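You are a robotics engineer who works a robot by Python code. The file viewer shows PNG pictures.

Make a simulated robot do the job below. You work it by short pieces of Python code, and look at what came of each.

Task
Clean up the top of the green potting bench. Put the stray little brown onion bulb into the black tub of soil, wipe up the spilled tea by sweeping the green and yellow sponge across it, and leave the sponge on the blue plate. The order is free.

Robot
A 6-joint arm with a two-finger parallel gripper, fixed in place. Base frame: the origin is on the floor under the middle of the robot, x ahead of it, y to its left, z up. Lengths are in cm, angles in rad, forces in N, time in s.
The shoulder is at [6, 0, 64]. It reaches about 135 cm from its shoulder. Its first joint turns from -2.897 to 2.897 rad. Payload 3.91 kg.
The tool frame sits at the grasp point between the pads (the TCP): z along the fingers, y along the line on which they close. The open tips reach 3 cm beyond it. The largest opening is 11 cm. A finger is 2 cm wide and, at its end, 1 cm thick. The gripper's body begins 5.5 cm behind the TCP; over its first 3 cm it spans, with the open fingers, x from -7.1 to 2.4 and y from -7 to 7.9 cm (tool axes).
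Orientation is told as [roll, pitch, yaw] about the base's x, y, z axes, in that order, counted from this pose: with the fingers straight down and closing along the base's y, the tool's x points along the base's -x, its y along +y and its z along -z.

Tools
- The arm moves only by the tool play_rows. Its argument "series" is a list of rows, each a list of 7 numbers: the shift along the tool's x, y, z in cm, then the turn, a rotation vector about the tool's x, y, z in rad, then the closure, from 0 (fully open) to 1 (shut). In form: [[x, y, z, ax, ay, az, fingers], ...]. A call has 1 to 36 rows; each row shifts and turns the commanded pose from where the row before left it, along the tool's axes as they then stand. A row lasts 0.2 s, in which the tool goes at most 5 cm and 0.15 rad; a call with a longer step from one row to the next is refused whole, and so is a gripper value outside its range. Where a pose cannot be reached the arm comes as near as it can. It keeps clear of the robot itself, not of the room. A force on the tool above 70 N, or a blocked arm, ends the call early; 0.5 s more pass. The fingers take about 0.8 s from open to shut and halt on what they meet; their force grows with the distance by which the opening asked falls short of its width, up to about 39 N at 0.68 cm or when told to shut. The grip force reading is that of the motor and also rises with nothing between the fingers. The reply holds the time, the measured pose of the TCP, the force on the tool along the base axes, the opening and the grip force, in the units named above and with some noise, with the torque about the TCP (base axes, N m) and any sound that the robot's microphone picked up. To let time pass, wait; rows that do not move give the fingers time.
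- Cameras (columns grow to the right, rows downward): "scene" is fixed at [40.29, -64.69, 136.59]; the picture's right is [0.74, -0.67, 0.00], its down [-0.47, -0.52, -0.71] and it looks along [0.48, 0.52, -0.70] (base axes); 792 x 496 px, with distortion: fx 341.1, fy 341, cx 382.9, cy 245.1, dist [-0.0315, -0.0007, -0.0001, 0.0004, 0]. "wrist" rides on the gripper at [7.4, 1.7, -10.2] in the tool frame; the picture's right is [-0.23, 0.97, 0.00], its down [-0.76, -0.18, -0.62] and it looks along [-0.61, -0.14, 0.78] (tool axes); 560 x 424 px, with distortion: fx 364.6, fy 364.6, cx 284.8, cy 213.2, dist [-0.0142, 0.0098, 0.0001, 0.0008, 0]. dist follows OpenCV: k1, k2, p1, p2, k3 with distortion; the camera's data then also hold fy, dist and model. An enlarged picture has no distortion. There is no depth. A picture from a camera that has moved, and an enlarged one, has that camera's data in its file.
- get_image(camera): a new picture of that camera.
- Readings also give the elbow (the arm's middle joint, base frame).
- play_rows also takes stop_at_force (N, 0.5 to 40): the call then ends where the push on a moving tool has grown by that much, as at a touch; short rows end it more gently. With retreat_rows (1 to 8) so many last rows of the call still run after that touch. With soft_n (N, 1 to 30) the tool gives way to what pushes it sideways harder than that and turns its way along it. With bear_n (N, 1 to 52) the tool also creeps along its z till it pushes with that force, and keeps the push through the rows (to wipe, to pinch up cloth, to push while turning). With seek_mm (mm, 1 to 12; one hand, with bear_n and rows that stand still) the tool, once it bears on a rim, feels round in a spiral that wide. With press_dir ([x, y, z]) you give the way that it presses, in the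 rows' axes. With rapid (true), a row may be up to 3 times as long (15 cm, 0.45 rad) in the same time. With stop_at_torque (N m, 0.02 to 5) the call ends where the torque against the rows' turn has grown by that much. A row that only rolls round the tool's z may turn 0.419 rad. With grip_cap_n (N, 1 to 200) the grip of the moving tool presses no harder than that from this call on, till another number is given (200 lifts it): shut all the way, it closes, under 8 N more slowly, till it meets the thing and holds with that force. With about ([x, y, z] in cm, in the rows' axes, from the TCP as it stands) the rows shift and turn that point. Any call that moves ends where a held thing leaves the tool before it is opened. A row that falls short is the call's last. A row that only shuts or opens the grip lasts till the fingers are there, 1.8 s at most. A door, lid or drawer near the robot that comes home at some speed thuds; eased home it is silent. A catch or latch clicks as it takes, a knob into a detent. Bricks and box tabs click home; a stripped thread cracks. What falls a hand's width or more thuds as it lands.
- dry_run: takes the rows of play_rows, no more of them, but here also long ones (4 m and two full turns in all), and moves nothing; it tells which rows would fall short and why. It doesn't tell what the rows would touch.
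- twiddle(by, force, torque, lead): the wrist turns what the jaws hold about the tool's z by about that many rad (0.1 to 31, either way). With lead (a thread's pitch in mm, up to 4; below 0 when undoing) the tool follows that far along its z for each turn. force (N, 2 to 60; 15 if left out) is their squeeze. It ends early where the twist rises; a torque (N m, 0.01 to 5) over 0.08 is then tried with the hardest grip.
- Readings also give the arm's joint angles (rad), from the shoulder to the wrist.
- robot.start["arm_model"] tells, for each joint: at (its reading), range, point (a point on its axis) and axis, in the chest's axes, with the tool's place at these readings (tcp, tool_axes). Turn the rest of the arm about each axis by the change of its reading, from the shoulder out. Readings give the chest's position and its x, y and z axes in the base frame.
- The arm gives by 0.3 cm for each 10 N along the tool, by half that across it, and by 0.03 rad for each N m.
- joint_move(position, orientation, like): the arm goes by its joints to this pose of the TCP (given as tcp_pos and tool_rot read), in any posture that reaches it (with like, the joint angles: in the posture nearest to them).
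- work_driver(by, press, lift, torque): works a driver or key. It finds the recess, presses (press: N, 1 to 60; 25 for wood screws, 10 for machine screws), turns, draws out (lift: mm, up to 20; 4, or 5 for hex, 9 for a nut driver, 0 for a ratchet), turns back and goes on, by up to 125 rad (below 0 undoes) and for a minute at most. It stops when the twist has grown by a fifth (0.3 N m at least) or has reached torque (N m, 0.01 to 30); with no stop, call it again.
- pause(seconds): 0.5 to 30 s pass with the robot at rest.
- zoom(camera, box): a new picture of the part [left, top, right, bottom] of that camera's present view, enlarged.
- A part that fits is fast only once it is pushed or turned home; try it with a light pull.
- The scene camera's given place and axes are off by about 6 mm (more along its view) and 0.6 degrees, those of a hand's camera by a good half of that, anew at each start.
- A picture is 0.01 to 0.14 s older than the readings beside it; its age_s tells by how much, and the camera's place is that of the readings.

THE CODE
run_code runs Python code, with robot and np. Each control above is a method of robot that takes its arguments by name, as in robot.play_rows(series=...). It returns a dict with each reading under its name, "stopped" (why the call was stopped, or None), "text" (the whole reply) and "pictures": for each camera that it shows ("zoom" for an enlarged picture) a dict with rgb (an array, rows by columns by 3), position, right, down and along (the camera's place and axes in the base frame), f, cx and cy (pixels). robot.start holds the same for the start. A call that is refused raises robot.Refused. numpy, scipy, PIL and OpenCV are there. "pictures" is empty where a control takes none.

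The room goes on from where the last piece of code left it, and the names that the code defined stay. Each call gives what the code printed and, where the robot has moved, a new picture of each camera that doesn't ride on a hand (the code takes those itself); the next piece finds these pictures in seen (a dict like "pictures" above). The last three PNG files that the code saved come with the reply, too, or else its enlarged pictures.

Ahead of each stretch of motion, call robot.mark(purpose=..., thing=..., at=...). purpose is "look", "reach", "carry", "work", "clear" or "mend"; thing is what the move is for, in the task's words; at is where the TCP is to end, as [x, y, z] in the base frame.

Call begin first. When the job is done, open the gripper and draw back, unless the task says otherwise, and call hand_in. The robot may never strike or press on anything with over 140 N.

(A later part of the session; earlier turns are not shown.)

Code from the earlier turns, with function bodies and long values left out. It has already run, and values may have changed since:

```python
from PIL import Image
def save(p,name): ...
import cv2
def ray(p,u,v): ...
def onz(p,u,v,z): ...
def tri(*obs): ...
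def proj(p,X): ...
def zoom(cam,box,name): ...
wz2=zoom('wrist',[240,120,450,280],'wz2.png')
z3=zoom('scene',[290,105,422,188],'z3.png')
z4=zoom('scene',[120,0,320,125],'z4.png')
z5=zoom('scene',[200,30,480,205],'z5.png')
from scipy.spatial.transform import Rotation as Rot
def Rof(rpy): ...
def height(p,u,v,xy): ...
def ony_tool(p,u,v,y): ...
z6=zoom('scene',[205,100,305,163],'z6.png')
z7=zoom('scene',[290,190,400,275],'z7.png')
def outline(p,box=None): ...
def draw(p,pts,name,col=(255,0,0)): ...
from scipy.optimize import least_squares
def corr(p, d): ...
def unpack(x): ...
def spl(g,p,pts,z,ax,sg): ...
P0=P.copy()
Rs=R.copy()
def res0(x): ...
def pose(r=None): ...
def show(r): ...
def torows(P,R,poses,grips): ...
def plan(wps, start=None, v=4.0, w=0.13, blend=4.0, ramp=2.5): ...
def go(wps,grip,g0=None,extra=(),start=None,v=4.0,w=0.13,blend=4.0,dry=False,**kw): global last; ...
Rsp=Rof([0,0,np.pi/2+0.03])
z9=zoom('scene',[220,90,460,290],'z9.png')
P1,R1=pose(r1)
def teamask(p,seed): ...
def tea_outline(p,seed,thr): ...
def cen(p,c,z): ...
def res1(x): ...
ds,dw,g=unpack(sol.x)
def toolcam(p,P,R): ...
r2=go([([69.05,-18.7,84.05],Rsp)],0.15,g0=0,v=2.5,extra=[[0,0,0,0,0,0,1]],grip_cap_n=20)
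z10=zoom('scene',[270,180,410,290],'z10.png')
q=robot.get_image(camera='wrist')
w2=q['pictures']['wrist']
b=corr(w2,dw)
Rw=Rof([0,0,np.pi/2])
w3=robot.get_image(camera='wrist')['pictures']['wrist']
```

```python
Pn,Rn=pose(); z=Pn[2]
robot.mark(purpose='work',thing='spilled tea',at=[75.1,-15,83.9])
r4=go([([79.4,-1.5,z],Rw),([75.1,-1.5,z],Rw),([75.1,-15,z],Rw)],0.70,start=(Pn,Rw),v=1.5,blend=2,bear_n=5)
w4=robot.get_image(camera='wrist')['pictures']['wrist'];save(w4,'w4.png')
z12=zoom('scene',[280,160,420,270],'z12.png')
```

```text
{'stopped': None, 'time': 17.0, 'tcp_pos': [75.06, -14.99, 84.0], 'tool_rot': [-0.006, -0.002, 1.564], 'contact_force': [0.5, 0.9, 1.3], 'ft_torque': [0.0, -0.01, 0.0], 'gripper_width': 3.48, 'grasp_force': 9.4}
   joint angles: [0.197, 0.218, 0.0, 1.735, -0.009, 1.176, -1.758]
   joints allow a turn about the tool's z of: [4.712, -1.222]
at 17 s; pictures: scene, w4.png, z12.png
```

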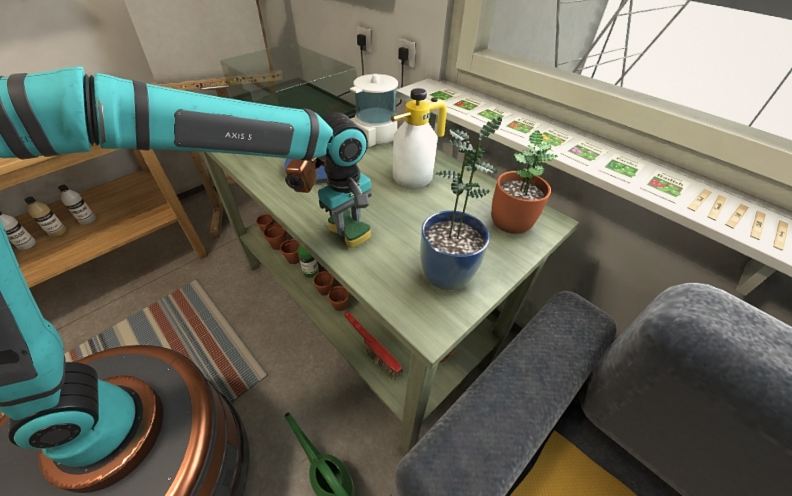

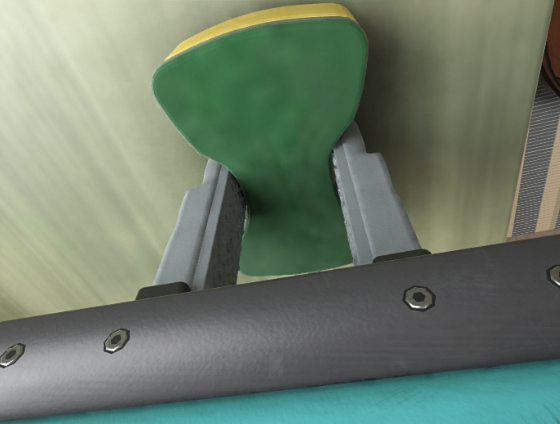

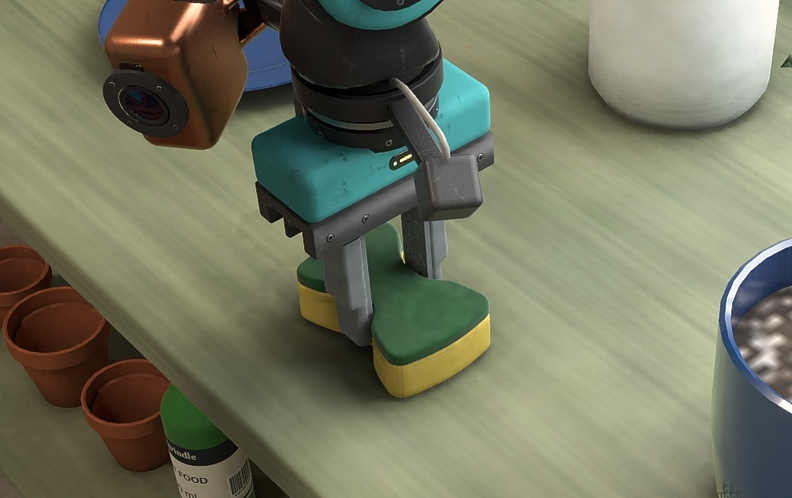

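```python
Pn,Rn=pose(); z=Pn[2]
robot.mark(purpose='work',thing='spilled tea',at=[77.3,-0.5,83.9])
r5=go([([77.3,-13,z],Rw),([77.3,-0.5,z],Rw)],0.70,start=(Pn,Rw),v=1.5,blend=2,bear_n=5)
robot.mark(purpose='carry',thing='green and yellow sponge',at=[78.5,3.0,90])
r6=go([([77.3,-0.3,87.5],Rw),([78.5,3.0,90],Rof([0,0,1.3]))],0.70,v=2.5,blend=2)
w5=robot.get_image(camera='wrist')['pictures']['wrist'];save(w5,'w5.png')
z13=zoom('scene',[290,170,400,255],'z13.png')
```

```text
{'stopped': None, 'time': 20.0, 'tcp_pos': [77.38, -0.51, 83.68], 'tool_rot': [-0.008, 0.003, 1.566], 'contact_force': [0.3, -2.6, 4.3], 'ft_torque': [-0.08, 0.05, -0.02], 'gripper_width': 3.5, 'grasp_force': 10.3}
   joint angles: [-0.012, 0.236, 0.0, 1.719, -0.017, 1.176, -1.546]
   joints allow a turn about the tool's z of: [4.538, -1.396]
{'stopped': None, 'time': 21.8, 'tcp_pos': [78.54, 2.93, 89.82], 'tool_rot': [0.007, -0.005, 1.297], 'contact_force': [0.1, 0.4, -0.7], 'ft_torque': [0.02, -0.03, -0.01], 'gripper_width': 3.5, 'grasp_force': 9.1}
   joint angles: [-0.058, 0.234, 0.0, 1.606, -0.007, 1.302, -1.237]
   joints allow a turn about the tool's z of: [4.189, -1.745]
at 22 s; pictures: scene, w5.png, z13.png
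```

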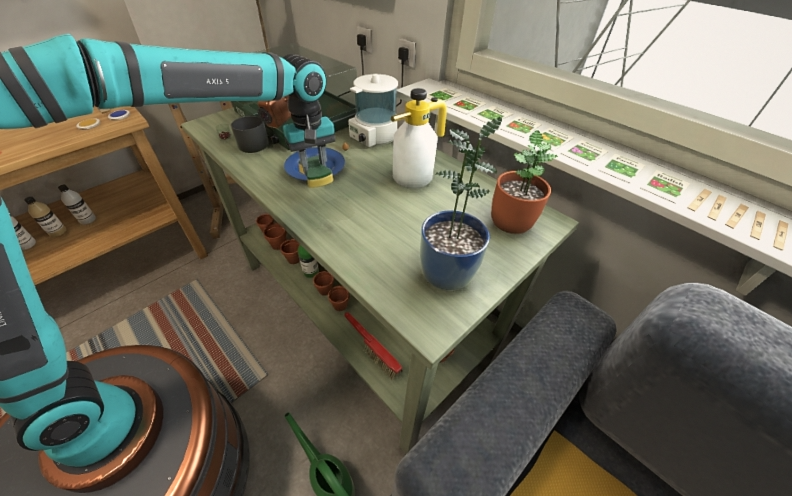

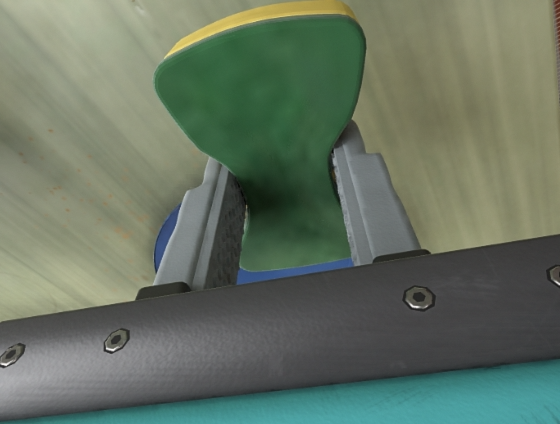

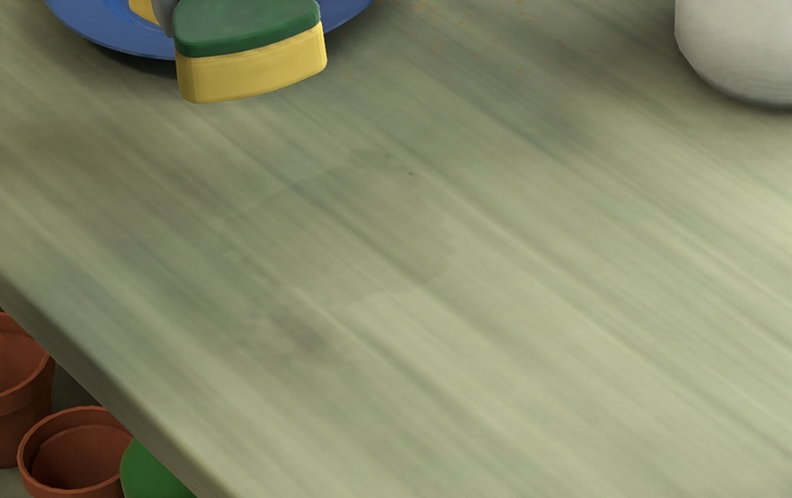

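```python
ims=[robot.zoom(camera='scene',box=[290,190,400,275])['pictures']['zoom'] for _ in range(4)]
av=np.mean([np.asarray(i['rgb'],float) for i in ims],0)
def ortho(p,im,x0,x1,y0,y1,z,s=25):
    xs=np.arange(x1,x0,-1/s);ys=np.arange(y1,y0,-1/s)
    X,Y=np.meshgrid(xs,ys,indexing='ij');D=np.stack([X,Y,np.full_like(X,z)],-1)
    uv=proj(p,D.reshape(-1,3)).reshape(2,*X.shape).astype(np.float32)
    return cv2.remap(np.asarray(im,np.float32),uv[0],uv[1],cv2.INTER_LINEAR)
o1=ortho(corr(z7,ds),z7['rgb'],66,86,-16,3,80.45);o2=ortho(corr(ims[0],ds),av,66,86,-16,3,80.45)
Image.fromarray(np.clip(np.hstack([o1,o2]),0,255).astype(np.uint8)).save('a.png')
m=np.median(o2.reshape(-1,3),0)
Image.fromarray(np.clip((o2-m)*4+128,0,255).astype(np.uint8)).save('b.png')
print(onz(corr(z13,ds),410,173,80.45),onz(corr(z13,ds),300,335,80.45))
```

```text
[82.60688781 -4.43329251 80.45      ] [ 72.40554359 -10.00181268  80.45      ]
at 22 s; pictures: a.png, b.png
```

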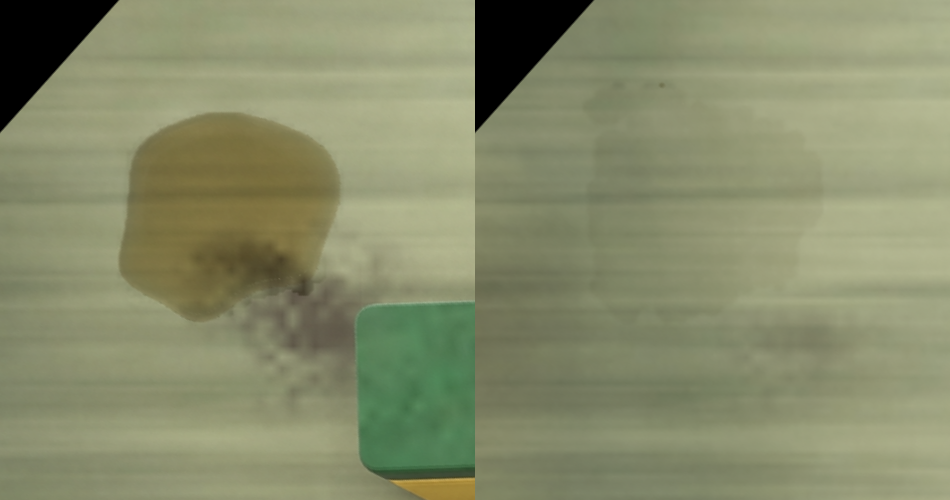

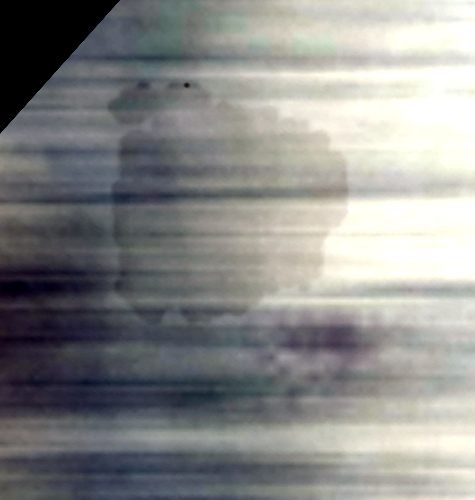

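```python
robot.mark(purpose='carry',thing='green and yellow sponge',at=[71.6,-4.5,83.85])
r7=go([([71.9,-4.2,86.0],Rw),([71.6,-4.5,83.8],Rw)],0.70,v=3,blend=2)
Pn,Rn=pose(); z=Pn[2]
robot.mark(purpose='work',thing='spilled tea',at=[82.5,-2.5,83.7])
r8=go([([71.2,-14.5,z],Rw),([73.0,-8.0,z],Rw),([82.3,-7.0,z],Rw),([82.5,-2.5,z],Rw)],0.70,start=(Pn,Rw),v=1.5,blend=2,bear_n=6)
robot.mark(purpose='carry',thing='green and yellow sponge',at=[83.3,4.0,89.5])
r9=go([([82.5,-2.3,87.5],Rw),([83.3,4.0,89.5],Rof([0,0,1.1]))],0.70,v=2.5,blend=2)
ims=[robot.zoom(camera='scene',box=[290,180,410,275])['pictures']['zoom'] for _ in range(4)]
save(ims[0],'z14.png')
av=np.mean([np.asarray(i['rgb'],float) for i in ims],0)
o3=ortho(corr(ims[0],ds),av,66,86,-16,3,80.45)
Image.fromarray(np.clip((np.hstack([o2,o3])-m)*4+128,0,255).astype(np.uint8)).save('b.png')
```

```text
{'stopped': None, 'time': 23.6, 'tcp_pos': [71.58, -4.58, 83.96], 'tool_rot': [-0.006, -0.001, 1.571], 'contact_force': [0.4, 1.7, 1.2], 'ft_torque': [0.02, -0.04, 0.0], 'gripper_width': 3.47, 'grasp_force': 9.7}
   joint angles: [0.049, 0.145, 0.0, 1.834, -0.01, 1.154, -1.616]
   joints allow a turn about the tool's z of: [4.538, -1.222]
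{'stopped': None, 'time': 28.7, 'tcp_pos': [82.5, -2.28, 83.68], 'tool_rot': [-0.003, 0.002, 1.57], 'contact_force': [-1.1, -3.8, 4.7], 'ft_torque': [-0.07, 0.01, -0.01], 'gripper_width': 3.47, 'grasp_force': 9.5}
   joint angles: [0.014, 0.319, 0.0, 1.602, -0.016, 1.213, -1.58]
   joints allow a turn about the tool's z of: [4.538, -1.396]
{'stopped': None, 'time': 31.2, 'tcp_pos': [83.26, 4.03, 89.28], 'tool_rot': [0.002, -0.003, 1.105], 'contact_force': [0.3, 0.2, -0.6], 'ft_torque': [0.0, -0.01, -0.02], 'gripper_width': 3.49, 'grasp_force': 9.5}
   joint angles: [-0.068, 0.316, 0.0, 1.503, -0.01, 1.319, -1.035]
   joints allow a turn about the tool's z of: [4.014, -1.92]
at 31 s; pictures: scene, z14.png, b.png
```

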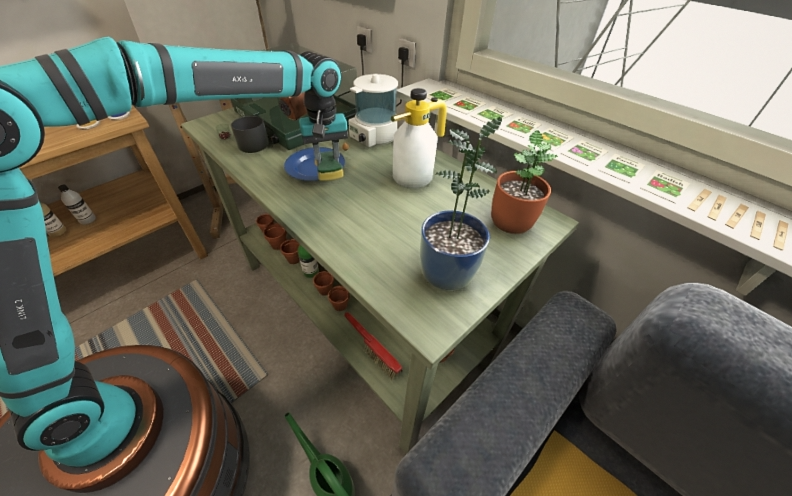

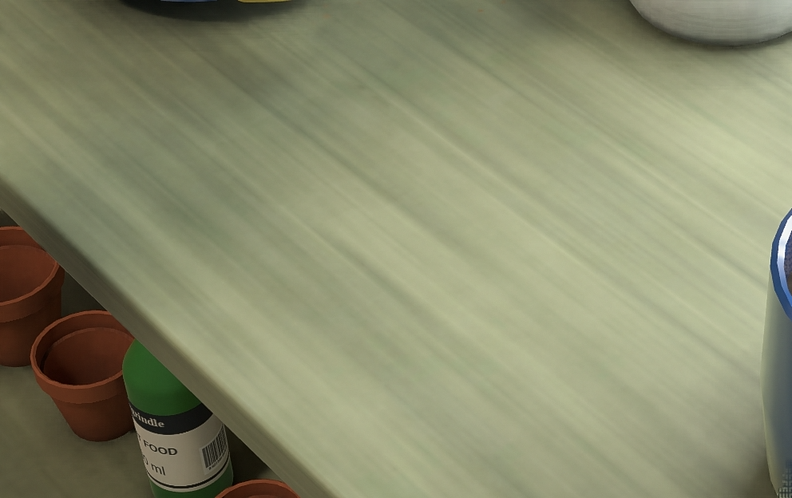

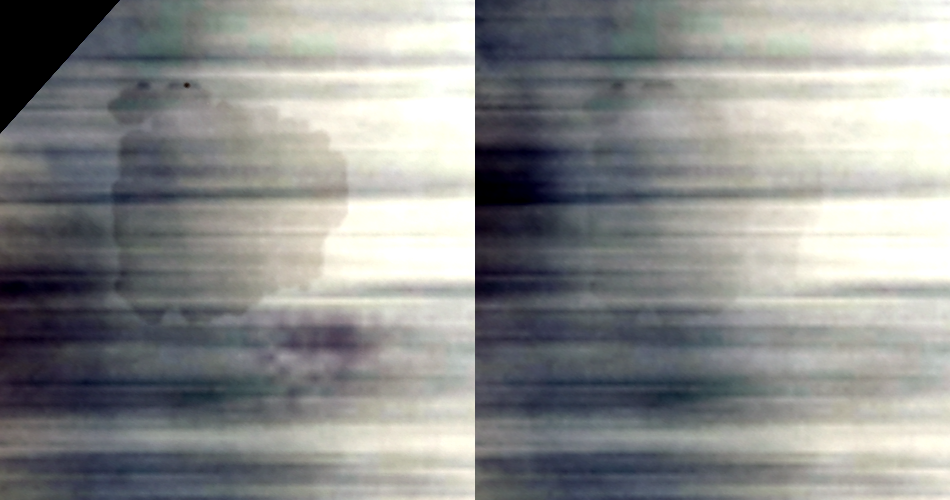

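```python
zt=80.45
S=lambda p:corr(p,ds); W=lambda p:corr(p,dw)
def circ(X):
    X=np.array(X)[:,:2];s=np.linalg.lstsq(np.c_[2*X,np.ones(len(X))],(X**2).sum(1),rcond=None)[0];return np.r_[s[:2],np.sqrt(s[2]+s[:2]@s[:2])].round(2)
for z in (80.6,80.9,81.2):
    print(z,circ([onz(S(z3),*q,z) for q in ((49,375),(262,362),(165,313),(140,427),(70,410),(230,405))]),circ([onz(W(wz2),*q,z) for q in ((132,205),(345,190),(250,113),(235,285),(170,138),(320,248))]))
c=onz(S(z5),252,345,zt); print('prop',c,height(S(z5),221,181,c[:2]),onz(S(z5),425,279,zt))
print('panel',onz(S(z3),358,190,zt),onz(S(z3),475,256,zt)); c=onz(S(z3),475,256,zt);print(height(S(z3),477,150,c[:2]))
def ony(p,u,v,y):
    o,d=ray(p,u,v); return (o+d*(y-o[1])/d[1]).round(1)
yc=(onz(S(z3),358,190,zt)[1]+c[1])/2
print('yc',yc,'tab',ony(S(z5),433,176,yc),'lid knob',ony(S(z5),499,135,yc),'lid',ony(S(z5),498,156,yc),'knob',ony(S(z3),415,200,yc-3))
c=onz(S(z5),600,410,zt);print('sprayer',c,height(S(z5),618,180,c[:2]),height(S(z5),615,235,c[:2]),onz(S(z5),546,257,99))
b=onz(S(z3),335,257,zt+.9);print('bulb',b,onz(W(wz2),314,377,zt+.9),height(S(z3),333,227,b[:2]))
print('prop handle',[onz(S(z6),*q,86.5).round(1) for q in ((300,62),(385,122),(432,103))])
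# hand model (tool frame) as sampled boxes
def box(x,y,z): return np.array([[a,b,c] for a in np.linspace(*x,6) for b in np.linspace(*y,6) for c in np.linspace(*z,5)])
HAND=dict(body=box((-7.1,2.4),(-7,7.9),(-11,-5.5)),copper=box((-12,-3),(-1,9.5),(-21,-8.5)),cam=box((6,10),(0,3.5),(-13.5,-9)),wrist=box((-5,5),(-6,6),(-26,-11)))
def dbox(X,lo,hi): return np.linalg.norm(np.maximum(0,np.maximum(np.array(lo)-X,X-np.array(hi))),axis=1).min()
def dcyl(X,c,r,h): return np.hypot(np.maximum(0,np.linalg.norm(X[:,:2]-c,axis=1)-r),np.maximum(0,X[:,2]-h)).min()
def clear(P,R):
    out={}
    for n,B in HAND.items():
        X=np.array(P)+B@R.T
        d=dict(prop=dbox(X,(84,28.6,80),(116,70,100)),hum=dcyl(X,(111.5,16.8),7,101),tab=dbox(X,(101.5,14.5,96),(106,19,99.5)),panel=dbox(X,(102,12,80),(108,22,87)),spr=dcyl(X,(104,-7.3),6,105),noz=dbox(X,(95,-9,97),(104,-3,101)),sponge=dcyl(X,(85,14.1),5.5,84.2),tub=dcyl(X,(77.6,39),5,88.3))
        k=min(d,key=d.get);out[n]=(k,round(float(d[k]),1))
    return out
for yaw in (0,-0.3,-0.6,0.3):
  for t in (0.3,0.4,0.5,0.6):
    Rb=Rof([0,-t,yaw]); print(yaw,t,clear(np.array([98.1,16.3,81.0])-2.8*Rb[:,2],Rb))
for yaw in (0,0.4,0.8,1.2,1.57):
  for t in (0,0.25,0.5):
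    Rb=Rof([0,-t,yaw]); print('tub',yaw,t,clear(np.array([77.6,39,84.5])-2.8*Rb[:,2],Rb))
```

```text
80.6 [85.37 14.54  5.28] [85.3  14.11  5.36]
80.9 [85.13 14.12  5.25] [85.07 14.11  5.32]
81.2 [84.89 13.7   5.22] [84.84 14.12  5.28]
prop [84.07613204 28.74540084 80.45      ] [84.5 28.6 98.9] [109.10359106  28.30883853  80.45      ]
panel [104.60006878  22.45061966  80.45      ] [104.77143129  12.41569855  80.45      ]
[105.   12.3  86.6]
yc 17.433159109124723 tab [103.   17.4  97.9] lid knob [112.3  17.4  99.9] lid [112.2  17.4  97.7] knob [102.4  14.4  83.8]
sprayer [104.47368376  -7.34166545  80.45      ] [104.5  -7.3 104.2] [104.5  -7.4  99.3] [97.1606881  -6.03104281 99.        ]
bulb [98.08043027 16.10385442 81.35      ] [98.00124595 16.56073002 81.35      ] [98.1 16.1 83.1]
prop handle [array([83.1, 54.6, 86.5]), array([83.1, 46.5, 86.5]), array([85.5, 46.9, 86.5])]
0 0.3 {'body': ('tab', 0.7), 'copper': ('hum', 0.0), 'cam': ('sponge', 5.1), 'wrist': ('tab', 2.7)}
0 0.4 {'body': ('tab', 1.9), 'copper': ('hum', 0.0), 'cam': ('sponge', 3.8), 'wrist': ('tab', 4.2)}
0 0.5 {'body': ('tab', 3.1), 'copper': ('tab', 0.0), 'cam': ('sponge', 2.4), 'wrist': ('tab', 5.6)}
0 0.6 {'body': ('sponge', 2.5), 'copper': ('tab', 0.0), 'cam': ('sponge', 0.9), 'wrist': ('sponge', 5.4)}
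-0.3 0.3 {'body': ('tab', 0.2), 'copper': ('hum', 0.0), 'cam': ('prop', 4.7), 'wrist': ('tab', 1.8)}
-0.3 0.4 {'body': ('tab', 1.4), 'copper': ('hum', 0.0), 'cam': ('sponge', 3.9), 'wrist': ('prop', 2.8)}
-0.3 0.5 {'body': ('prop', 2.2), 'copper': ('tab', 0.0), 'cam': ('sponge', 2.6), 'wrist': ('prop', 1.8)}
-0.3 0.6 {'body': ('prop', 1.9), 'copper': ('tab', 0.0), 'cam': ('sponge', 1.5), 'wrist': ('prop', 1.7)}
-0.6 0.3 {'body': ('hum', 0.0), 'copper': ('hum', 0.0), 'cam': ('prop', 1.3), 'wrist': ('tab', 0.9)}
-0.6 0.4 {'body': ('hum', 0.5), 'copper': ('hum', 0.0), 'cam': ('prop', 0.6), 'wrist': ('prop', 0.1)}
-0.6 0.5 {'body': ('prop', 0.9), 'copper': ('hum', 0.0), 'cam': ('prop', 0.0), 'wrist': ('prop', 0.0)}
-0.6 0.6 {'body': ('prop', 0.3), 'copper': ('prop', 0.0), 'cam': ('prop', 0.0), 'wrist': ('prop', 0.0)}
0.3 0.3 {'body': ('tab', 0.5), 'copper': ('hum', 0.0), 'cam': ('sponge', 5.1), 'wrist': ('tab', 2.2)}
0.3 0.4 {'body': ('tab', 1.7), 'copper': ('hum', 0.0), 'cam': ('sponge', 3.8), 'wrist': ('tab', 3.6)}
0.3 0.5 {'body': ('tab', 2.8), 'copper': ('tab', 0.0), 'cam': ('sponge', 2.4), 'wrist': ('tab', 5.0)}
0.3 0.6 {'body': ('sponge', 2.5), 'copper': ('tab', 0.0), 'cam': ('sponge', 0.9), 'wrist': ('sponge', 5.4)}
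tub 0 0 {'body': ('prop', 0.0), 'copper': ('prop', 0.0), 'cam': ('tub', 8.1), 'wrist': ('prop', 1.4)}
tub 0 0.25 {'body': ('prop', 1.6), 'copper': ('prop', 0.0), 'cam': ('tub', 7.2), 'wrist': ('prop', 5.0)}
tub 0 0.5 {'body': ('tub', 2.6), 'copper': ('prop', 1.3), 'cam': ('tub', 7.0), 'wrist': ('tub', 8.1)}
tub 0.4 0 {'body': ('prop', 0.0), 'copper': ('prop', 0.0), 'cam': ('tub', 8.1), 'wrist': ('prop', 0.0)}
tub 0.4 0.25 {'body': ('prop', 0.0), 'copper': ('prop', 0.0), 'cam': ('tub', 7.2), 'wrist': ('prop', 2.7)}
tub 0.4 0.5 {'body': ('prop', 1.6), 'copper': ('prop', 1.3), 'cam': ('tub', 7.0), 'wrist': ('prop', 6.1)}
tub 0.8 0 {'body': ('prop', 0.0), 'copper': ('prop', 0.0), 'cam': ('tub', 8.1), 'wrist': ('prop', 0.0)}
tub 0.8 0.25 {'body': ('prop', 0.0), 'copper': ('prop', 0.0), 'cam': ('tub', 7.2), 'wrist': ('prop', 1.1)}
tub 0.8 0.5 {'body': ('prop', 0.0), 'copper': ('prop', 2.1), 'cam': ('tub', 7.0), 'wrist': ('prop', 3.6)}
tub 1.2 0 {'body': ('prop', 0.0), 'copper': ('prop', 1.1), 'cam': ('tub', 8.1), 'wrist': ('prop', 0.0)}
tub 1.2 0.25 {'body': ('prop', 0.0), 'copper': ('prop', 2.3), 'cam': ('tub', 7.2), 'wrist': ('prop', 0.3)}
tub 1.2 0.5 {'body': ('prop', 0.0), 'copper': ('prop', 3.6), 'cam': ('tub', 7.0), 'wrist': ('prop', 1.6)}
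tub 1.57 0 {'body': ('prop', 0.0), 'copper': ('prop', 5.4), 'cam': ('prop', 6.4), 'wrist': ('prop', 0.4)}
tub 1.57 0.25 {'body': ('prop', 0.0), 'copper': ('prop', 5.4), 'cam': ('prop', 6.4), 'wrist': ('prop', 0.4)}
tub 1.57 0.5 {'body': ('prop', 0.0), 'copper': ('prop', 5.4), 'cam': ('prop', 6.4), 'wrist': ('prop', 0.4)}
at 31 s; pictures: none, as the robot has not moved
```

```python
for yaw in (0.6,0.8,1.0,1.2):
  for t in (0.4,0.5,0.6):
    Rb=Rof([0,-t,yaw]); print(yaw,t,clear(np.array([98.1,16.3,81.0])-2.8*Rb[:,2],Rb))
for yaw in (0.6,0.8,1.0): print('plate',yaw,clear([85.2,14.2,84.6],Rof([0,0,yaw])))
for yaw in (0.6,0.8,1.0):
  for t in (0.3,0.45):
    for a in (0,0.4):
      Rb=Rot.from_rotvec(-t*np.array([-np.sin(a),np.cos(a),0])).as_matrix()@Rof([0,0,yaw]); print('tub',yaw,t,a,clear(np.array([77.6,39,84.5])-2.8*Rb[:,2],Rb))
z15=zoom('scene',[230,45,450,195],'z15.png')
def wire(p,P,R,name):
    im=np.asarray(p['rgb']).astype(np.uint8).copy()
    for n,B in HAND.items():
        uv=proj(S(p),P+B@R.T).T.astype(np.int32); cv2.polylines(im,[cv2.convexHull(uv)],True,(255,255,0),1)
    Image.fromarray(im).save(name)
wire(z15,*pose(),'a.png');wire(z4,P0,Rs,'b.png');wire(z9,P1,R1,'c.png')
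```

```text
0.6 0.4 {'body': ('tab', 0.9), 'copper': ('tab', 0.0), 'cam': ('sponge', 3.8), 'wrist': ('tab', 2.6)}
0.6 0.5 {'body': ('tab', 1.8), 'copper': ('tab', 0.0), 'cam': ('sponge', 2.4), 'wrist': ('tab', 4.1)}
0.6 0.6 {'body': ('sponge', 2.3), 'copper': ('tab', 0.0), 'cam': ('sponge', 0.9), 'wrist': ('sponge', 5.4)}
0.8 0.4 {'body': ('hum', 0.0), 'copper': ('tab', 0.1), 'cam': ('sponge', 3.8), 'wrist': ('tab', 1.9)}
0.8 0.5 {'body': ('hum', 0.8), 'copper': ('tab', 0.2), 'cam': ('sponge', 2.4), 'wrist': ('tab', 3.3)}
0.8 0.6 {'body': ('hum', 1.8), 'copper': ('tab', 0.2), 'cam': ('sponge', 1.1), 'wrist': ('tab', 4.8)}
1.0 0.4 {'body': ('hum', 0.0), 'copper': ('tab', 0.5), 'cam': ('sponge', 4.5), 'wrist': ('tab', 1.2)}
1.0 0.5 {'body': ('hum', 0.0), 'copper': ('tab', 0.6), 'cam': ('sponge', 3.7), 'wrist': ('noz', 2.4)}
1.0 0.6 {'body': ('hum', 0.6), 'copper': ('tab', 0.7), 'cam': ('sponge', 3.0), 'wrist': ('noz', 1.9)}
1.2 0.4 {'body': ('hum', 0.0), 'copper': ('tab', 1.2), 'cam': ('sponge', 6.0), 'wrist': ('tab', 0.5)}
1.2 0.5 {'body': ('hum', 0.0), 'copper': ('tab', 1.2), 'cam': ('sponge', 5.4), 'wrist': ('noz', 1.8)}
1.2 0.6 {'body': ('hum', 0.0), 'copper': ('tab', 1.2), 'cam': ('sponge', 4.9), 'wrist': ('noz', 0.1)}
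plate 0.6 {'body': ('prop', 3.9), 'copper': ('prop', 0.0), 'cam': ('sponge', 9.4), 'wrist': ('prop', 6.6)}
plate 0.8 {'body': ('prop', 3.8), 'copper': ('prop', 0.0), 'cam': ('sponge', 9.4), 'wrist': ('prop', 6.6)}
plate 1.0 {'body': ('prop', 4.5), 'copper': ('prop', 0.3), 'cam': ('sponge', 9.4), 'wrist': ('prop', 7.0)}
tub 0.6 0.3 0 {'body': ('prop', 0.0), 'copper': ('prop', 0.0), 'cam': ('tub', 7.1), 'wrist': ('prop', 3.3)}
tub 0.6 0.3 0.4 {'body': ('prop', 0.0), 'copper': ('prop', 0.0), 'cam': ('tub', 7.1), 'wrist': ('prop', 2.9)}
tub 0.6 0.45 0 {'body': ('prop', 1.2), 'copper': ('prop', 1.9), 'cam': ('tub', 7.0), 'wrist': ('prop', 5.6)}
tub 0.6 0.45 0.4 {'body': ('prop', 0.7), 'copper': ('prop', 1.6), 'cam': ('tub', 7.0), 'wrist': ('prop', 5.0)}
tub 0.8 0.3 0 {'body': ('prop', 0.0), 'copper': ('prop', 1.1), 'cam': ('tub', 7.2), 'wrist': ('prop', 3.0)}
tub 0.8 0.3 0.4 {'body': ('prop', 0.0), 'copper': ('prop', 0.9), 'cam': ('tub', 7.1), 'wrist': ('prop', 2.7)}
tub 0.8 0.45 0 {'body': ('prop', 1.0), 'copper': ('prop', 3.1), 'cam': ('tub', 7.0), 'wrist': ('prop', 5.4)}
tub 0.8 0.45 0.4 {'body': ('prop', 0.6), 'copper': ('prop', 2.9), 'cam': ('tub', 7.0), 'wrist': ('prop', 4.8)}
tub 1.0 0.3 0 {'body': ('prop', 0.0), 'copper': ('prop', 2.7), 'cam': ('tub', 7.3), 'wrist': ('prop', 3.1)}
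tub 1.0 0.3 0.4 {'body': ('prop', 0.0), 'copper': ('prop', 2.6), 'cam': ('tub', 7.1), 'wrist': ('prop', 2.7)}
tub 1.0 0.45 0 {'body': ('prop', 1.3), 'copper': ('prop', 4.7), 'cam': ('tub', 7.0), 'wrist': ('prop', 5.4)}
tub 1.0 0.45 0.4 {'body': ('prop', 0.9), 'copper': ('prop', 4.6), 'cam': ('tub', 7.0), 'wrist': ('prop', 4.9)}
at 31 s; pictures: a.png, b.png, c.png
```

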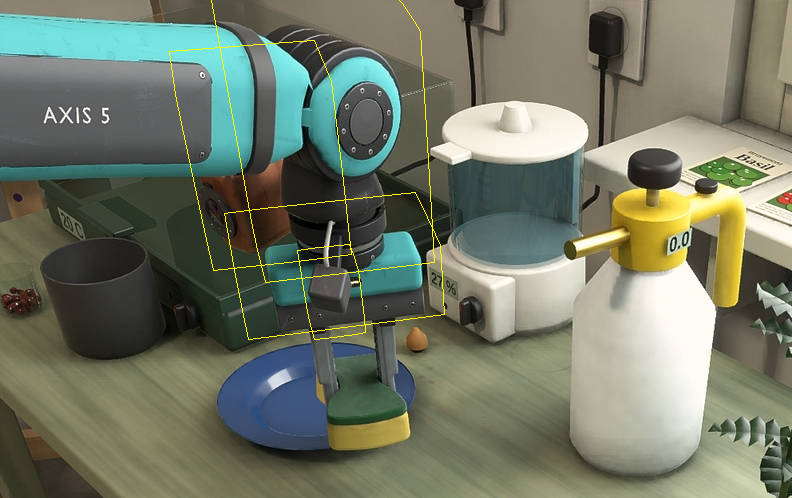

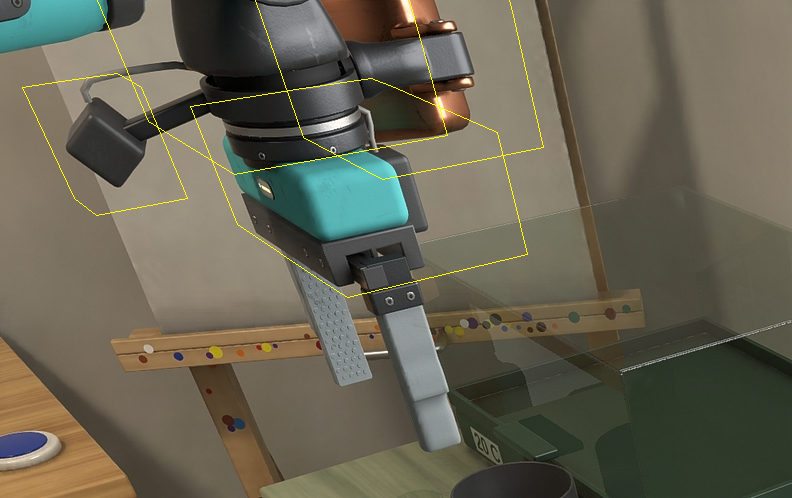

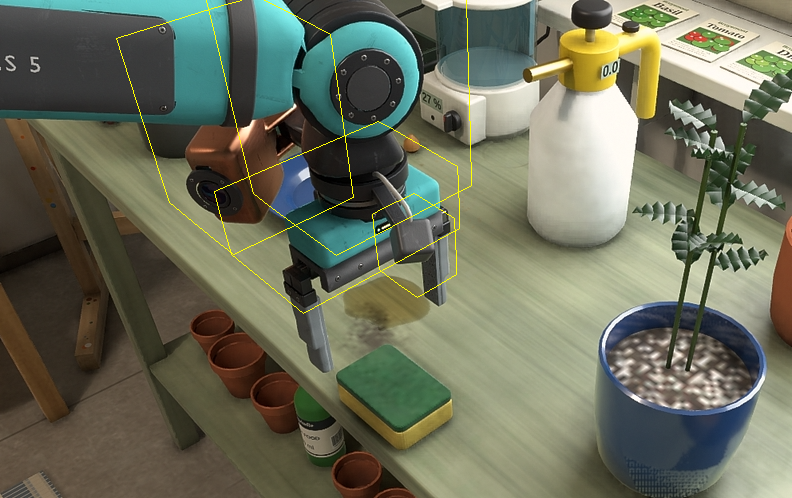

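```python
V={'z4':toolcam(S(z4),P0,Rs),'z9':toolcam(S(z9),P1,R1),'z10':toolcam(S(z10),*pose(r2)),'z12':toolcam(S(z12),*pose(r4)),'z15':toolcam(S(z15),*pose(r9))}
print('lens',tri((V['z9'],213,192),(V['z15'],214,211),(V['z10'],119,108),(V['z12'],146,104)))
sil={'z4':[(467,105),(462,129),(430,136),(375,140),(433,2),(324,4)],'z9':[(187,160),(190,138),(256,222),(225,221),(280,190)],'z15':[(200,185),(235,251),(255,251)],'z12':[(105,50),(110,25),(127,3),(215,147),(175,149),(245,85)],'z10':[(74,35),(85,12),(192,152),(150,151),(229,75)]}
sph=Rot.random(60,random_state=0).apply([0,0,1])
def rb(x,rad=0.8):
    c=np.array([[a,b,d] for a in (-1,1) for b in (-1,1) for d in (-1,1)])*(np.abs(x[3:6])-rad)
    return x[:3]+Rot.from_rotvec(x[6:9]).apply((c[:,None]+rad*sph[None]).reshape(-1,3))
from scipy.spatial import ConvexHull
def rr(x):
    X=rb(x);r=list(x[6:9]/0.15)
    for k,pts in sil.items():
        e=ConvexHull(proj(V[k],X).T).equations
        r+=[(e[:,:2]@q+e[:,2]).max()/3 for q in pts]
    return r
s=least_squares(rr,[-7.5,4,-12,2.5,3,3.5,0,0,0]);print(s.cost,s.x.round(2),rb(s.x).min(0).round(1),rb(s.x).max(0).round(1))
COP=rb(s.x)
print('cam',tri((V['z4'],106,142),(V['z9'],412,240),(V['z15'],331,286)))
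z16=zoom('scene',[250,55,370,190],'z16.png')
H0=HAND;HAND=dict(c=COP);wire(z4,P0,Rs,'b.png');wire(z12,*pose(r4),'c.png');HAND=H0
```

```text
lens (array([ -5.82,   8.58, -11.83]), [0.07, 0.05, 0.09, 0.06])
11.910746332548404 [ -7.57   5.81 -11.65   2.4    2.59   3.1    0.02  -0.03  -0.49] [-10.7   2.6 -14.8] [-4.4  9.  -8.5]
cam (array([  7.86,   1.8 , -11.5 ]), [0.22, 0.13, 0.11])
at 31 s; pictures: z16.png, b.png, c.png
```

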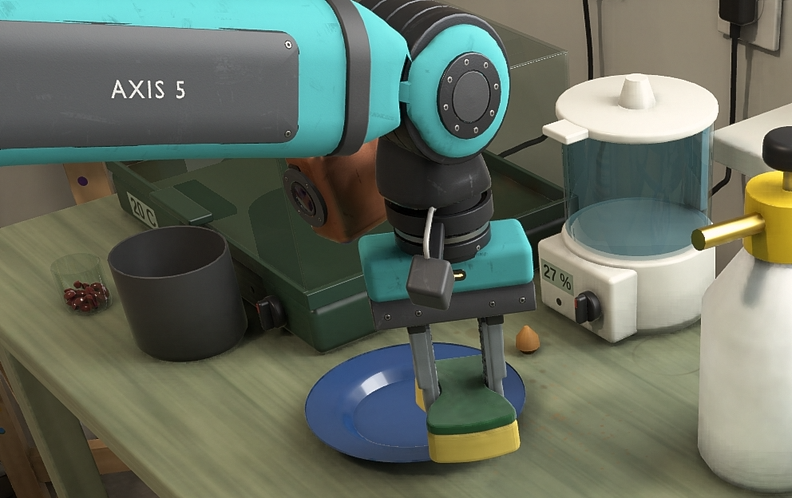

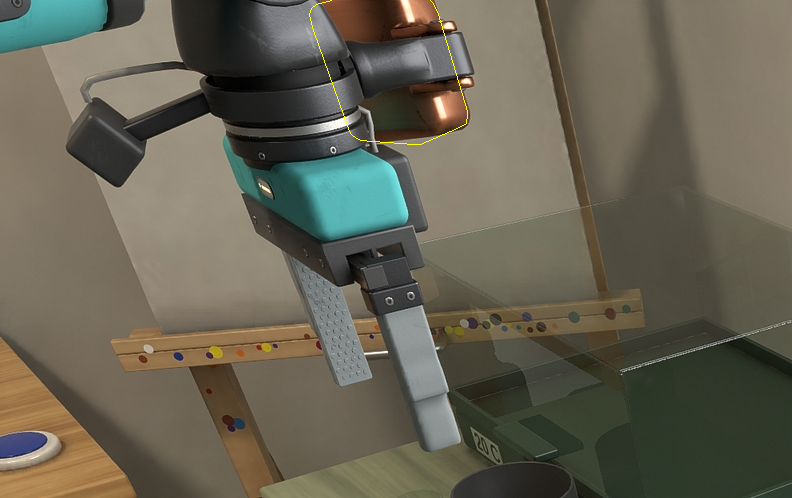

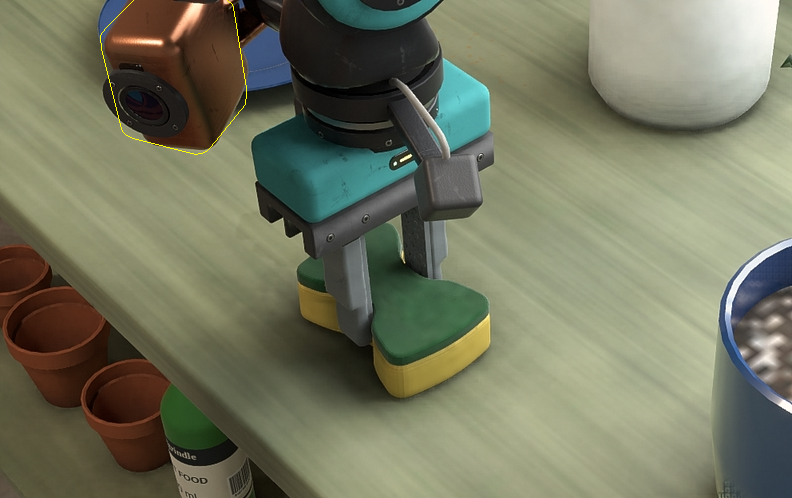

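```python
def cyl(r,z): return np.array([[r*np.cos(a),r*np.sin(a),c] for a in np.linspace(0,6.28,24) for c in np.linspace(*z,8)])
def box(x,y,z): return np.array([[a,b,c] for a in np.linspace(*x,7) for b in np.linspace(*y,9) for c in np.linspace(*z,6)])
cb=s.x[:3]+Rot.from_rotvec(s.x[6:9]).apply(box((-2.4,2.4),(-2.8,2.8),(-3.1,3.1)))
HAND=dict(body=np.r_[box((-2.4,2.4),(-6.5,6.5),(-10.5,-5.5)),box((-4.8,-2.4),(-3.5,3.5),(-10.5,-5.5))],copper=np.r_[cb,box((-10.3,-3),(-1.2,3),(-14.5,-11)),[[-5.8,9,-11.8]]],cam=box((6,9.8),(0,3.6),(-13.3,-9.5)),wrist=np.r_[cyl(3.8,(-18,-10.5)),cyl(5.8,(-26,-18))],fing=box((-1,1),(-3.6,3.6),(-5.5,2.8)))
def clear(P,R,skip=()):
    out={}
    for n,B in HAND.items():
        X=np.array(P)+B@R.T
        d=dict(prop=dbox(X,(84,28.6,80),(116,70,99.5)),hum=dcyl(X,(112,17.2),7,100),tab=dbox(X,(102,15,96),(106,19.5,98.8)),panel=dbox(X,(102.3,12,80),(108,22.5,87)),spr=dcyl(X,(104.4,-7.3),6,105),noz=dbox(X,(96,-8,97.5),(104,-5,100.5)),sponge=dcyl(X,(85,14.1),5.3,84.1),plate=dcyl(X,(85,14.1),9,82.2),tub=dcyl(X,(77.6,39),5,88.3))
        for a,k in skip:
            if a==n: d.pop(k)
        k=min(d,key=d.get);out[n]=(k,round(float(d[k]),1))
    return out
for yaw in np.arange(-0.6,2.7,0.2):
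    best=max(((min(v[1] for v in (c:=clear(np.array([98.1,16.3,81.0])-2.8*Rof([0,-t,yaw])[:,2],Rof([0,-t,yaw]))).values()),round(t,2),str(c)) for t in np.arange(-0.5,0.75,0.05)))
    print(round(yaw,1),*best)
for yaw in (0,0.3,0.6,0.8,1.0,1.3,1.6): print('plate',yaw,clear([85.2,14.2,84.6],Rof([0,0,yaw])))
```

```text
Traceback (most recent call last):
  File "code20", line 15
SyntaxError: assignment expression cannot be used in a comprehension iterable expression
at 31 s; pictures: none, as the robot has not moved
```

```python
def cyl(r,z): return np.array([[r*np.cos(a),r*np.sin(a),c] for a in np.linspace(0,6.28,24) for c in np.linspace(*z,8)])
def box(x,y,z): return np.array([[a,b,c] for a in np.linspace(*x,7) for b in np.linspace(*y,9) for c in np.linspace(*z,6)])
cb=s.x[:3]+Rot.from_rotvec(s.x[6:9]).apply(box((-2.4,2.4),(-2.8,2.8),(-3.1,3.1)))
HAND=dict(body=np.r_[box((-2.4,2.4),(-6.5,6.5),(-10.5,-5.5)),box((-4.8,-2.4),(-3.5,3.5),(-10.5,-5.5))],copper=np.r_[cb,box((-10.3,-3),(-1.2,3),(-14.5,-11)),[[-5.8,9,-11.8]]],cam=box((6,9.8),(0,3.6),(-13.3,-9.5)),wrist=np.r_[cyl(3.8,(-18,-10.5)),cyl(5.8,(-26,-18))],fing=box((-1,1),(-3.6,3.6),(-5.5,2.8)))
def clear(P,R,skip=()):
    out={}
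    for n,B in HAND.items():
        X=np.array(P)+B@R.T
        d=dict(prop=dbox(X,(84,28.6,80),(116,70,99.5)),hum=dcyl(X,(112,17.2),7,100),tab=dbox(X,(102,15,96),(106,19.5,98.8)),panel=dbox(X,(102.3,12,80),(108,22.5,87)),spr=dcyl(X,(104.4,-7.3),6,105),noz=dbox(X,(96,-8,97.5),(104,-5,100.5)),sponge=dcyl(X,(85,14.1),5.3,84.1),plate=dcyl(X,(85,14.1),9,82.2),tub=dcyl(X,(77.6,39),5,88.3))
        for a,k in skip:
            if a==n: d.pop(k)
        k=min(d,key=d.get);out[n]=(k,round(float(d[k]),1))
    return out
def sc(yaw,t):
    Rb=Rof([0,-t,yaw]);c=clear(np.array([98.1,16.3,81.0])-2.8*Rb[:,2],Rb);return min(v[1] for v in c.values()),round(float(t),2),str(c)
for yaw in np.arange(-0.6,2.7,0.2):
    print(round(yaw,1),*max(sc(yaw,t) for t in np.arange(-0.5,0.75,0.05)))
for yaw in (0,0.3,0.6,0.8,1.0,1.3,1.6): print('plate',yaw,clear([85.2,14.2,84.6],Rof([0,0,yaw])))
```

```text
-0.6 0.0 0.7 {'body': ('prop', 1.1), 'copper': ('tab', 0.5), 'cam': ('prop', 0.0), 'wrist': ('prop', 0.0), 'fing': ('plate', 0.6)}
-0.4 0.5 0.65 {'body': ('sponge', 2.1), 'copper': ('tab', 0.5), 'cam': ('prop', 2.3), 'wrist': ('prop', 0.8), 'fing': ('plate', 0.8)}
-0.2 0.8 0.65 {'body': ('sponge', 2.1), 'copper': ('tab', 1.4), 'cam': ('sponge', 0.8), 'wrist': ('prop', 3.6), 'fing': ('plate', 1.1)}
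0.0 1.5 0.6 {'body': ('sponge', 2.7), 'copper': ('tab', 1.7), 'cam': ('sponge', 1.5), 'wrist': ('sponge', 5.7), 'fing': ('plate', 1.7)}
0.2 2.0 0.55 {'body': ('sponge', 3.2), 'copper': ('tab', 2.1), 'cam': ('sponge', 2.3), 'wrist': ('sponge', 6.3), 'fing': ('plate', 2.0)}
0.4 1.7 0.55 {'body': ('sponge', 3.0), 'copper': ('tab', 2.0), 'cam': ('sponge', 2.3), 'wrist': ('sponge', 6.3), 'fing': ('plate', 1.7)}
0.6 1.3 0.55 {'body': ('sponge', 2.8), 'copper': ('tab', 1.9), 'cam': ('sponge', 2.3), 'wrist': ('sponge', 6.3), 'fing': ('plate', 1.3)}
0.8 1.0 0.5 {'body': ('panel', 3.0), 'copper': ('tab', 1.4), 'cam': ('sponge', 3.0), 'wrist': ('tab', 5.8), 'fing': ('plate', 1.0)}
1.0 0.6 0.5 {'body': ('panel', 2.5), 'copper': ('tab', 1.6), 'cam': ('sponge', 4.3), 'wrist': ('tab', 5.3), 'fing': ('plate', 0.6)}
1.2 0.5 0.3 {'body': ('tab', 1.0), 'copper': ('tab', 1.3), 'cam': ('sponge', 7.3), 'wrist': ('tab', 2.4), 'fing': ('plate', 0.5)}
1.4 0.5 0.25 {'body': ('hum', 0.6), 'copper': ('tab', 2.1), 'cam': ('spr', 7.4), 'wrist': ('tab', 1.4), 'fing': ('plate', 0.5)}
1.6 0.5 0.45 {'body': ('hum', 0.7), 'copper': ('tab', 2.7), 'cam': ('spr', 3.7), 'wrist': ('spr', 1.3), 'fing': ('panel', 0.5)}
1.8 0.3 -0.1 {'body': ('hum', 0.3), 'copper': ('prop', 0.4), 'cam': ('tab', 4.1), 'wrist': ('tab', 0.5), 'fing': ('panel', 0.5)}
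2.0 0.4 -0.1 {'body': ('hum', 0.4), 'copper': ('prop', 0.9), 'cam': ('tab', 3.4), 'wrist': ('tab', 0.7), 'fing': ('panel', 0.5)}
2.2 0.6 -0.05 {'body': ('hum', 0.6), 'copper': ('prop', 2.6), 'cam': ('tab', 3.0), 'wrist': ('tab', 0.6), 'fing': ('plate', 0.6)}
2.4 0.9 -0.1 {'body': ('tab', 1.5), 'copper': ('prop', 3.3), 'cam': ('tab', 1.8), 'wrist': ('tab', 1.3), 'fing': ('plate', 0.9)}
2.6 1.0 -0.1 {'body': ('tab', 1.7), 'copper': ('prop', 5.1), 'cam': ('tab', 1.0), 'wrist': ('tab', 1.4), 'fing': ('plate', 1.3)}
plate 0 {'body': ('sponge', 6.0), 'copper': ('prop', 4.9), 'cam': ('sponge', 10.0), 'wrist': ('prop', 9.2), 'fing': ('sponge', 0.0)}
plate 0.3 {'body': ('sponge', 6.0), 'copper': ('prop', 2.9), 'cam': ('sponge', 10.0), 'wrist': ('prop', 9.1), 'fing': ('sponge', 0.0)}
plate 0.6 {'body': ('sponge', 6.0), 'copper': ('prop', 1.9), 'cam': ('sponge', 10.0), 'wrist': ('prop', 9.1), 'fing': ('sponge', 0.0)}
plate 0.8 {'body': ('sponge', 6.0), 'copper': ('prop', 1.8), 'cam': ('sponge', 10.0), 'wrist': ('prop', 9.2), 'fing': ('sponge', 0.0)}
plate 1.0 {'body': ('sponge', 6.0), 'copper': ('prop', 2.4), 'cam': ('sponge', 10.0), 'wrist': ('prop', 9.2), 'fing': ('sponge', 0.0)}
plate 1.3 {'body': ('sponge', 6.0), 'copper': ('prop', 2.5), 'cam': ('sponge', 10.0), 'wrist': ('prop', 9.2), 'fing': ('sponge', 0.0)}
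plate 1.6 {'body': ('sponge', 6.0), 'copper': ('prop', 4.1), 'cam': ('sponge', 10.0), 'wrist': ('prop', 9.2), 'fing': ('sponge', 0.0)}
at 31 s; pictures: none, as the robot has not moved
```

```python
def pathclear(wps,skip=(),**kw):
    _,ps=plan(wps,**kw); best={}
    for p,r in ps:
        for n,v in clear(p,r,skip).items():
            if n not in best or v[1]<best[n][1]: best[n]=v
    print(len(ps),best)
Rp=Rof([0,0,0.25])
wp=[([85.25,14.15,88.8],Rp),([85.25,14.15,84.6],Rp)]
pathclear(wp,v=2.5,blend=2)
robot.mark(purpose='carry',thing='green and yellow sponge',at=[85.25,14.15,84.6])
r10=go(wp,0.70,v=2.5,blend=2,extra=[[0,0,0,0,0,0,.7]]*2)
w6=robot.get_image(camera='wrist')['pictures']['wrist'];save(w6,'w6.png')
z17=zoom('scene',[255,105,385,195],'z17.png')
```

```text
11 {'body': ('sponge', 6.0), 'copper': ('prop', 3.2), 'cam': ('sponge', 10.0), 'wrist': ('prop', 9.2), 'fing': ('sponge', 0.0)}
{'stopped': None, 'time': 34.0, 'tcp_pos': [85.28, 14.11, 84.62], 'tool_rot': [0.001, 0.002, 0.246], 'contact_force': [-0.2, 0.5, 0.1], 'ft_torque': [-0.01, 0.03, 0.01], 'gripper_width': 3.49, 'grasp_force': 9.4}
   mean force: [-0.36, 0.54, 0.79]
   joint angles: [-0.19, 0.386, 0.0, 1.489, -0.012, 1.265, -0.052]
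   joints allow a turn about the tool's z of: [2.967, -2.793]
at 34 s; pictures: scene, w6.png, z17.png
```

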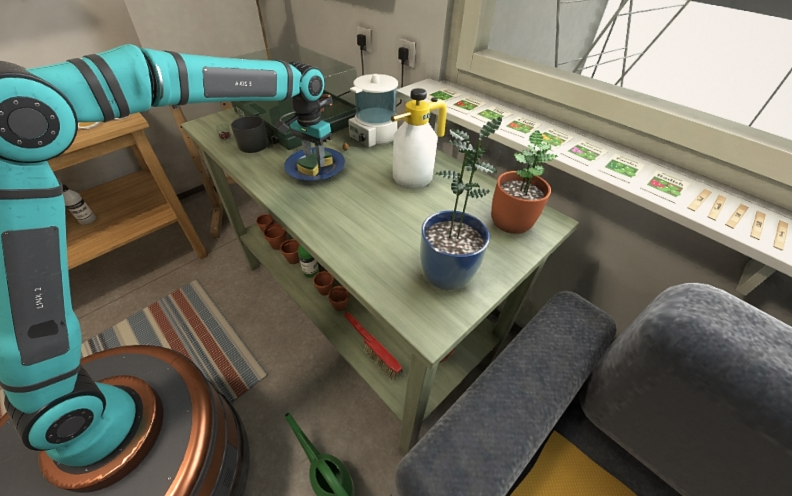

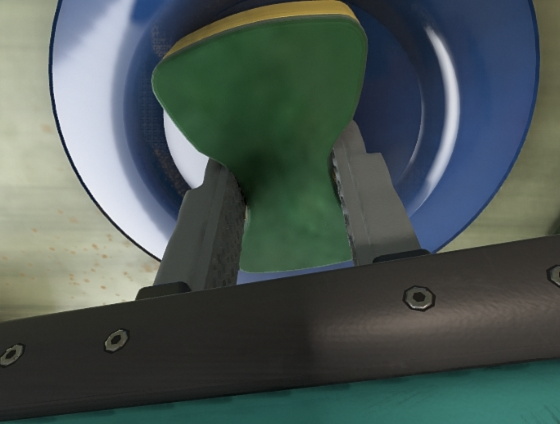

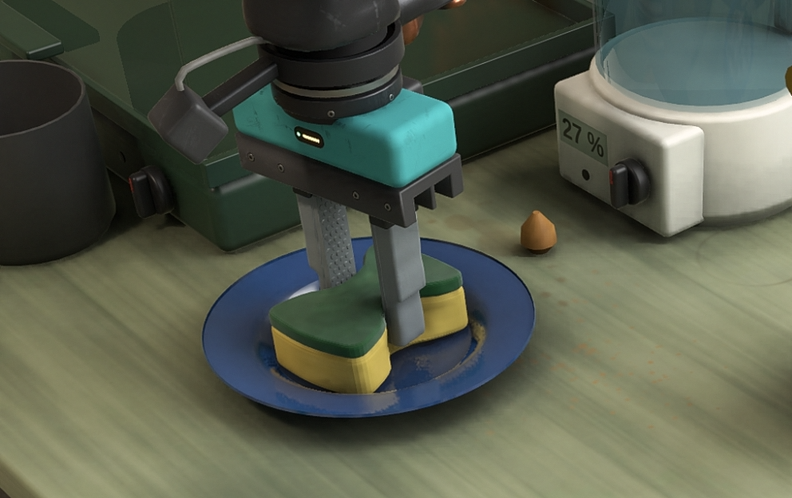

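```python
Rb=Rof([0,-0.55,0.25]); BUL=np.array([98.1,16.3,81.0]); pre=BUL-(2.8+5.0)*Rb[:,2]
robot.mark(purpose='clear',thing='green and yellow sponge',at=[85.3,14.1,88.8])
(Pn,Rn),ps=plan([([85.3,14.1,89.6],Rp),([90.5,14.4,89.6],Rof([0,-0.42,0.25])),(pre,Rb)],v=2.5,w=0.11,blend=1.8)
pathclear([([85.3,14.1,89.6],Rp),([90.5,14.4,89.6],Rof([0,-0.42,0.25])),(pre,Rb)],v=2.5,w=0.11,blend=1.8)
print(np.array([p for p,_ in ps]).round(1))
last=robot.play_rows(series=[[0,0,0,0,0,0,0.29]]);show(last)
assert last['gripper_width']>7.4
robot.mark(purpose='reach',thing='little brown onion bulb',at=[float(a) for a in pre])
n=len(ps);gs=np.interp(np.arange(n),[5,n-2],[0.29,0.52])
last=r11=robot.play_rows(series=torows(Pn,Rn,ps,gs));show(last)
w7=robot.get_image(camera='wrist')['pictures']['wrist'];save(w7,'w7.png')
z18=zoom('scene',[270,70,430,195],'z18.png')
```

```text
11 {'body': ('sponge', 6.4), 'copper': ('prop', 3.3), 'cam': ('sponge', 6.5), 'wrist': ('prop', 9.4), 'fing': ('sponge', 0.0)}
[[85.3 14.1 85.1]
 [85.3 14.1 86.4]
 [85.3 14.1 88.5]
 [85.9 14.1 89.5]
 [87.1 14.2 89.6]
 [88.3 14.3 89.6]
 [89.5 14.3 89.6]
 [90.9 14.5 89.3]
 [92.6 14.9 88.5]
 [93.8 15.2 87.9]
 [94.1 15.3 87.6]]
{'stopped': None, 'time': 34.8, 'tcp_pos': [85.29, 14.07, 84.58], 'tool_rot': [0.001, 0.0, 0.245], 'contact_force': [-0.6, -0.3, -0.4], 'ft_torque': [0.0, -0.03, -0.01], 'gripper_width': 7.79, 'grasp_force': 0.1}
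   mean force: [-0.04, -0.2, 0.09]
   joint angles: [-0.19, 0.386, 0.0, 1.489, -0.012, 1.264, -0.052]
   joints allow a turn about the tool's z of: [2.967, -2.793]
{'stopped': None, 'time': 37.6, 'tcp_pos': [94.07, 15.38, 87.62], 'tool_rot': [-0.003, -0.55, 0.252], 'contact_force': [0.4, -0.3, 0.5], 'ft_torque': [-0.01, 0.01, 0.02], 'gripper_width': 5.29, 'grasp_force': 0.0}
   joint angles: [-0.178, 0.358, 0.0, 1.532, 0.04, 0.7, -0.101]
   joints allow a turn about the tool's z of: [3.142, -2.793]
at 38 s; pictures: scene, w7.png, z18.png
```

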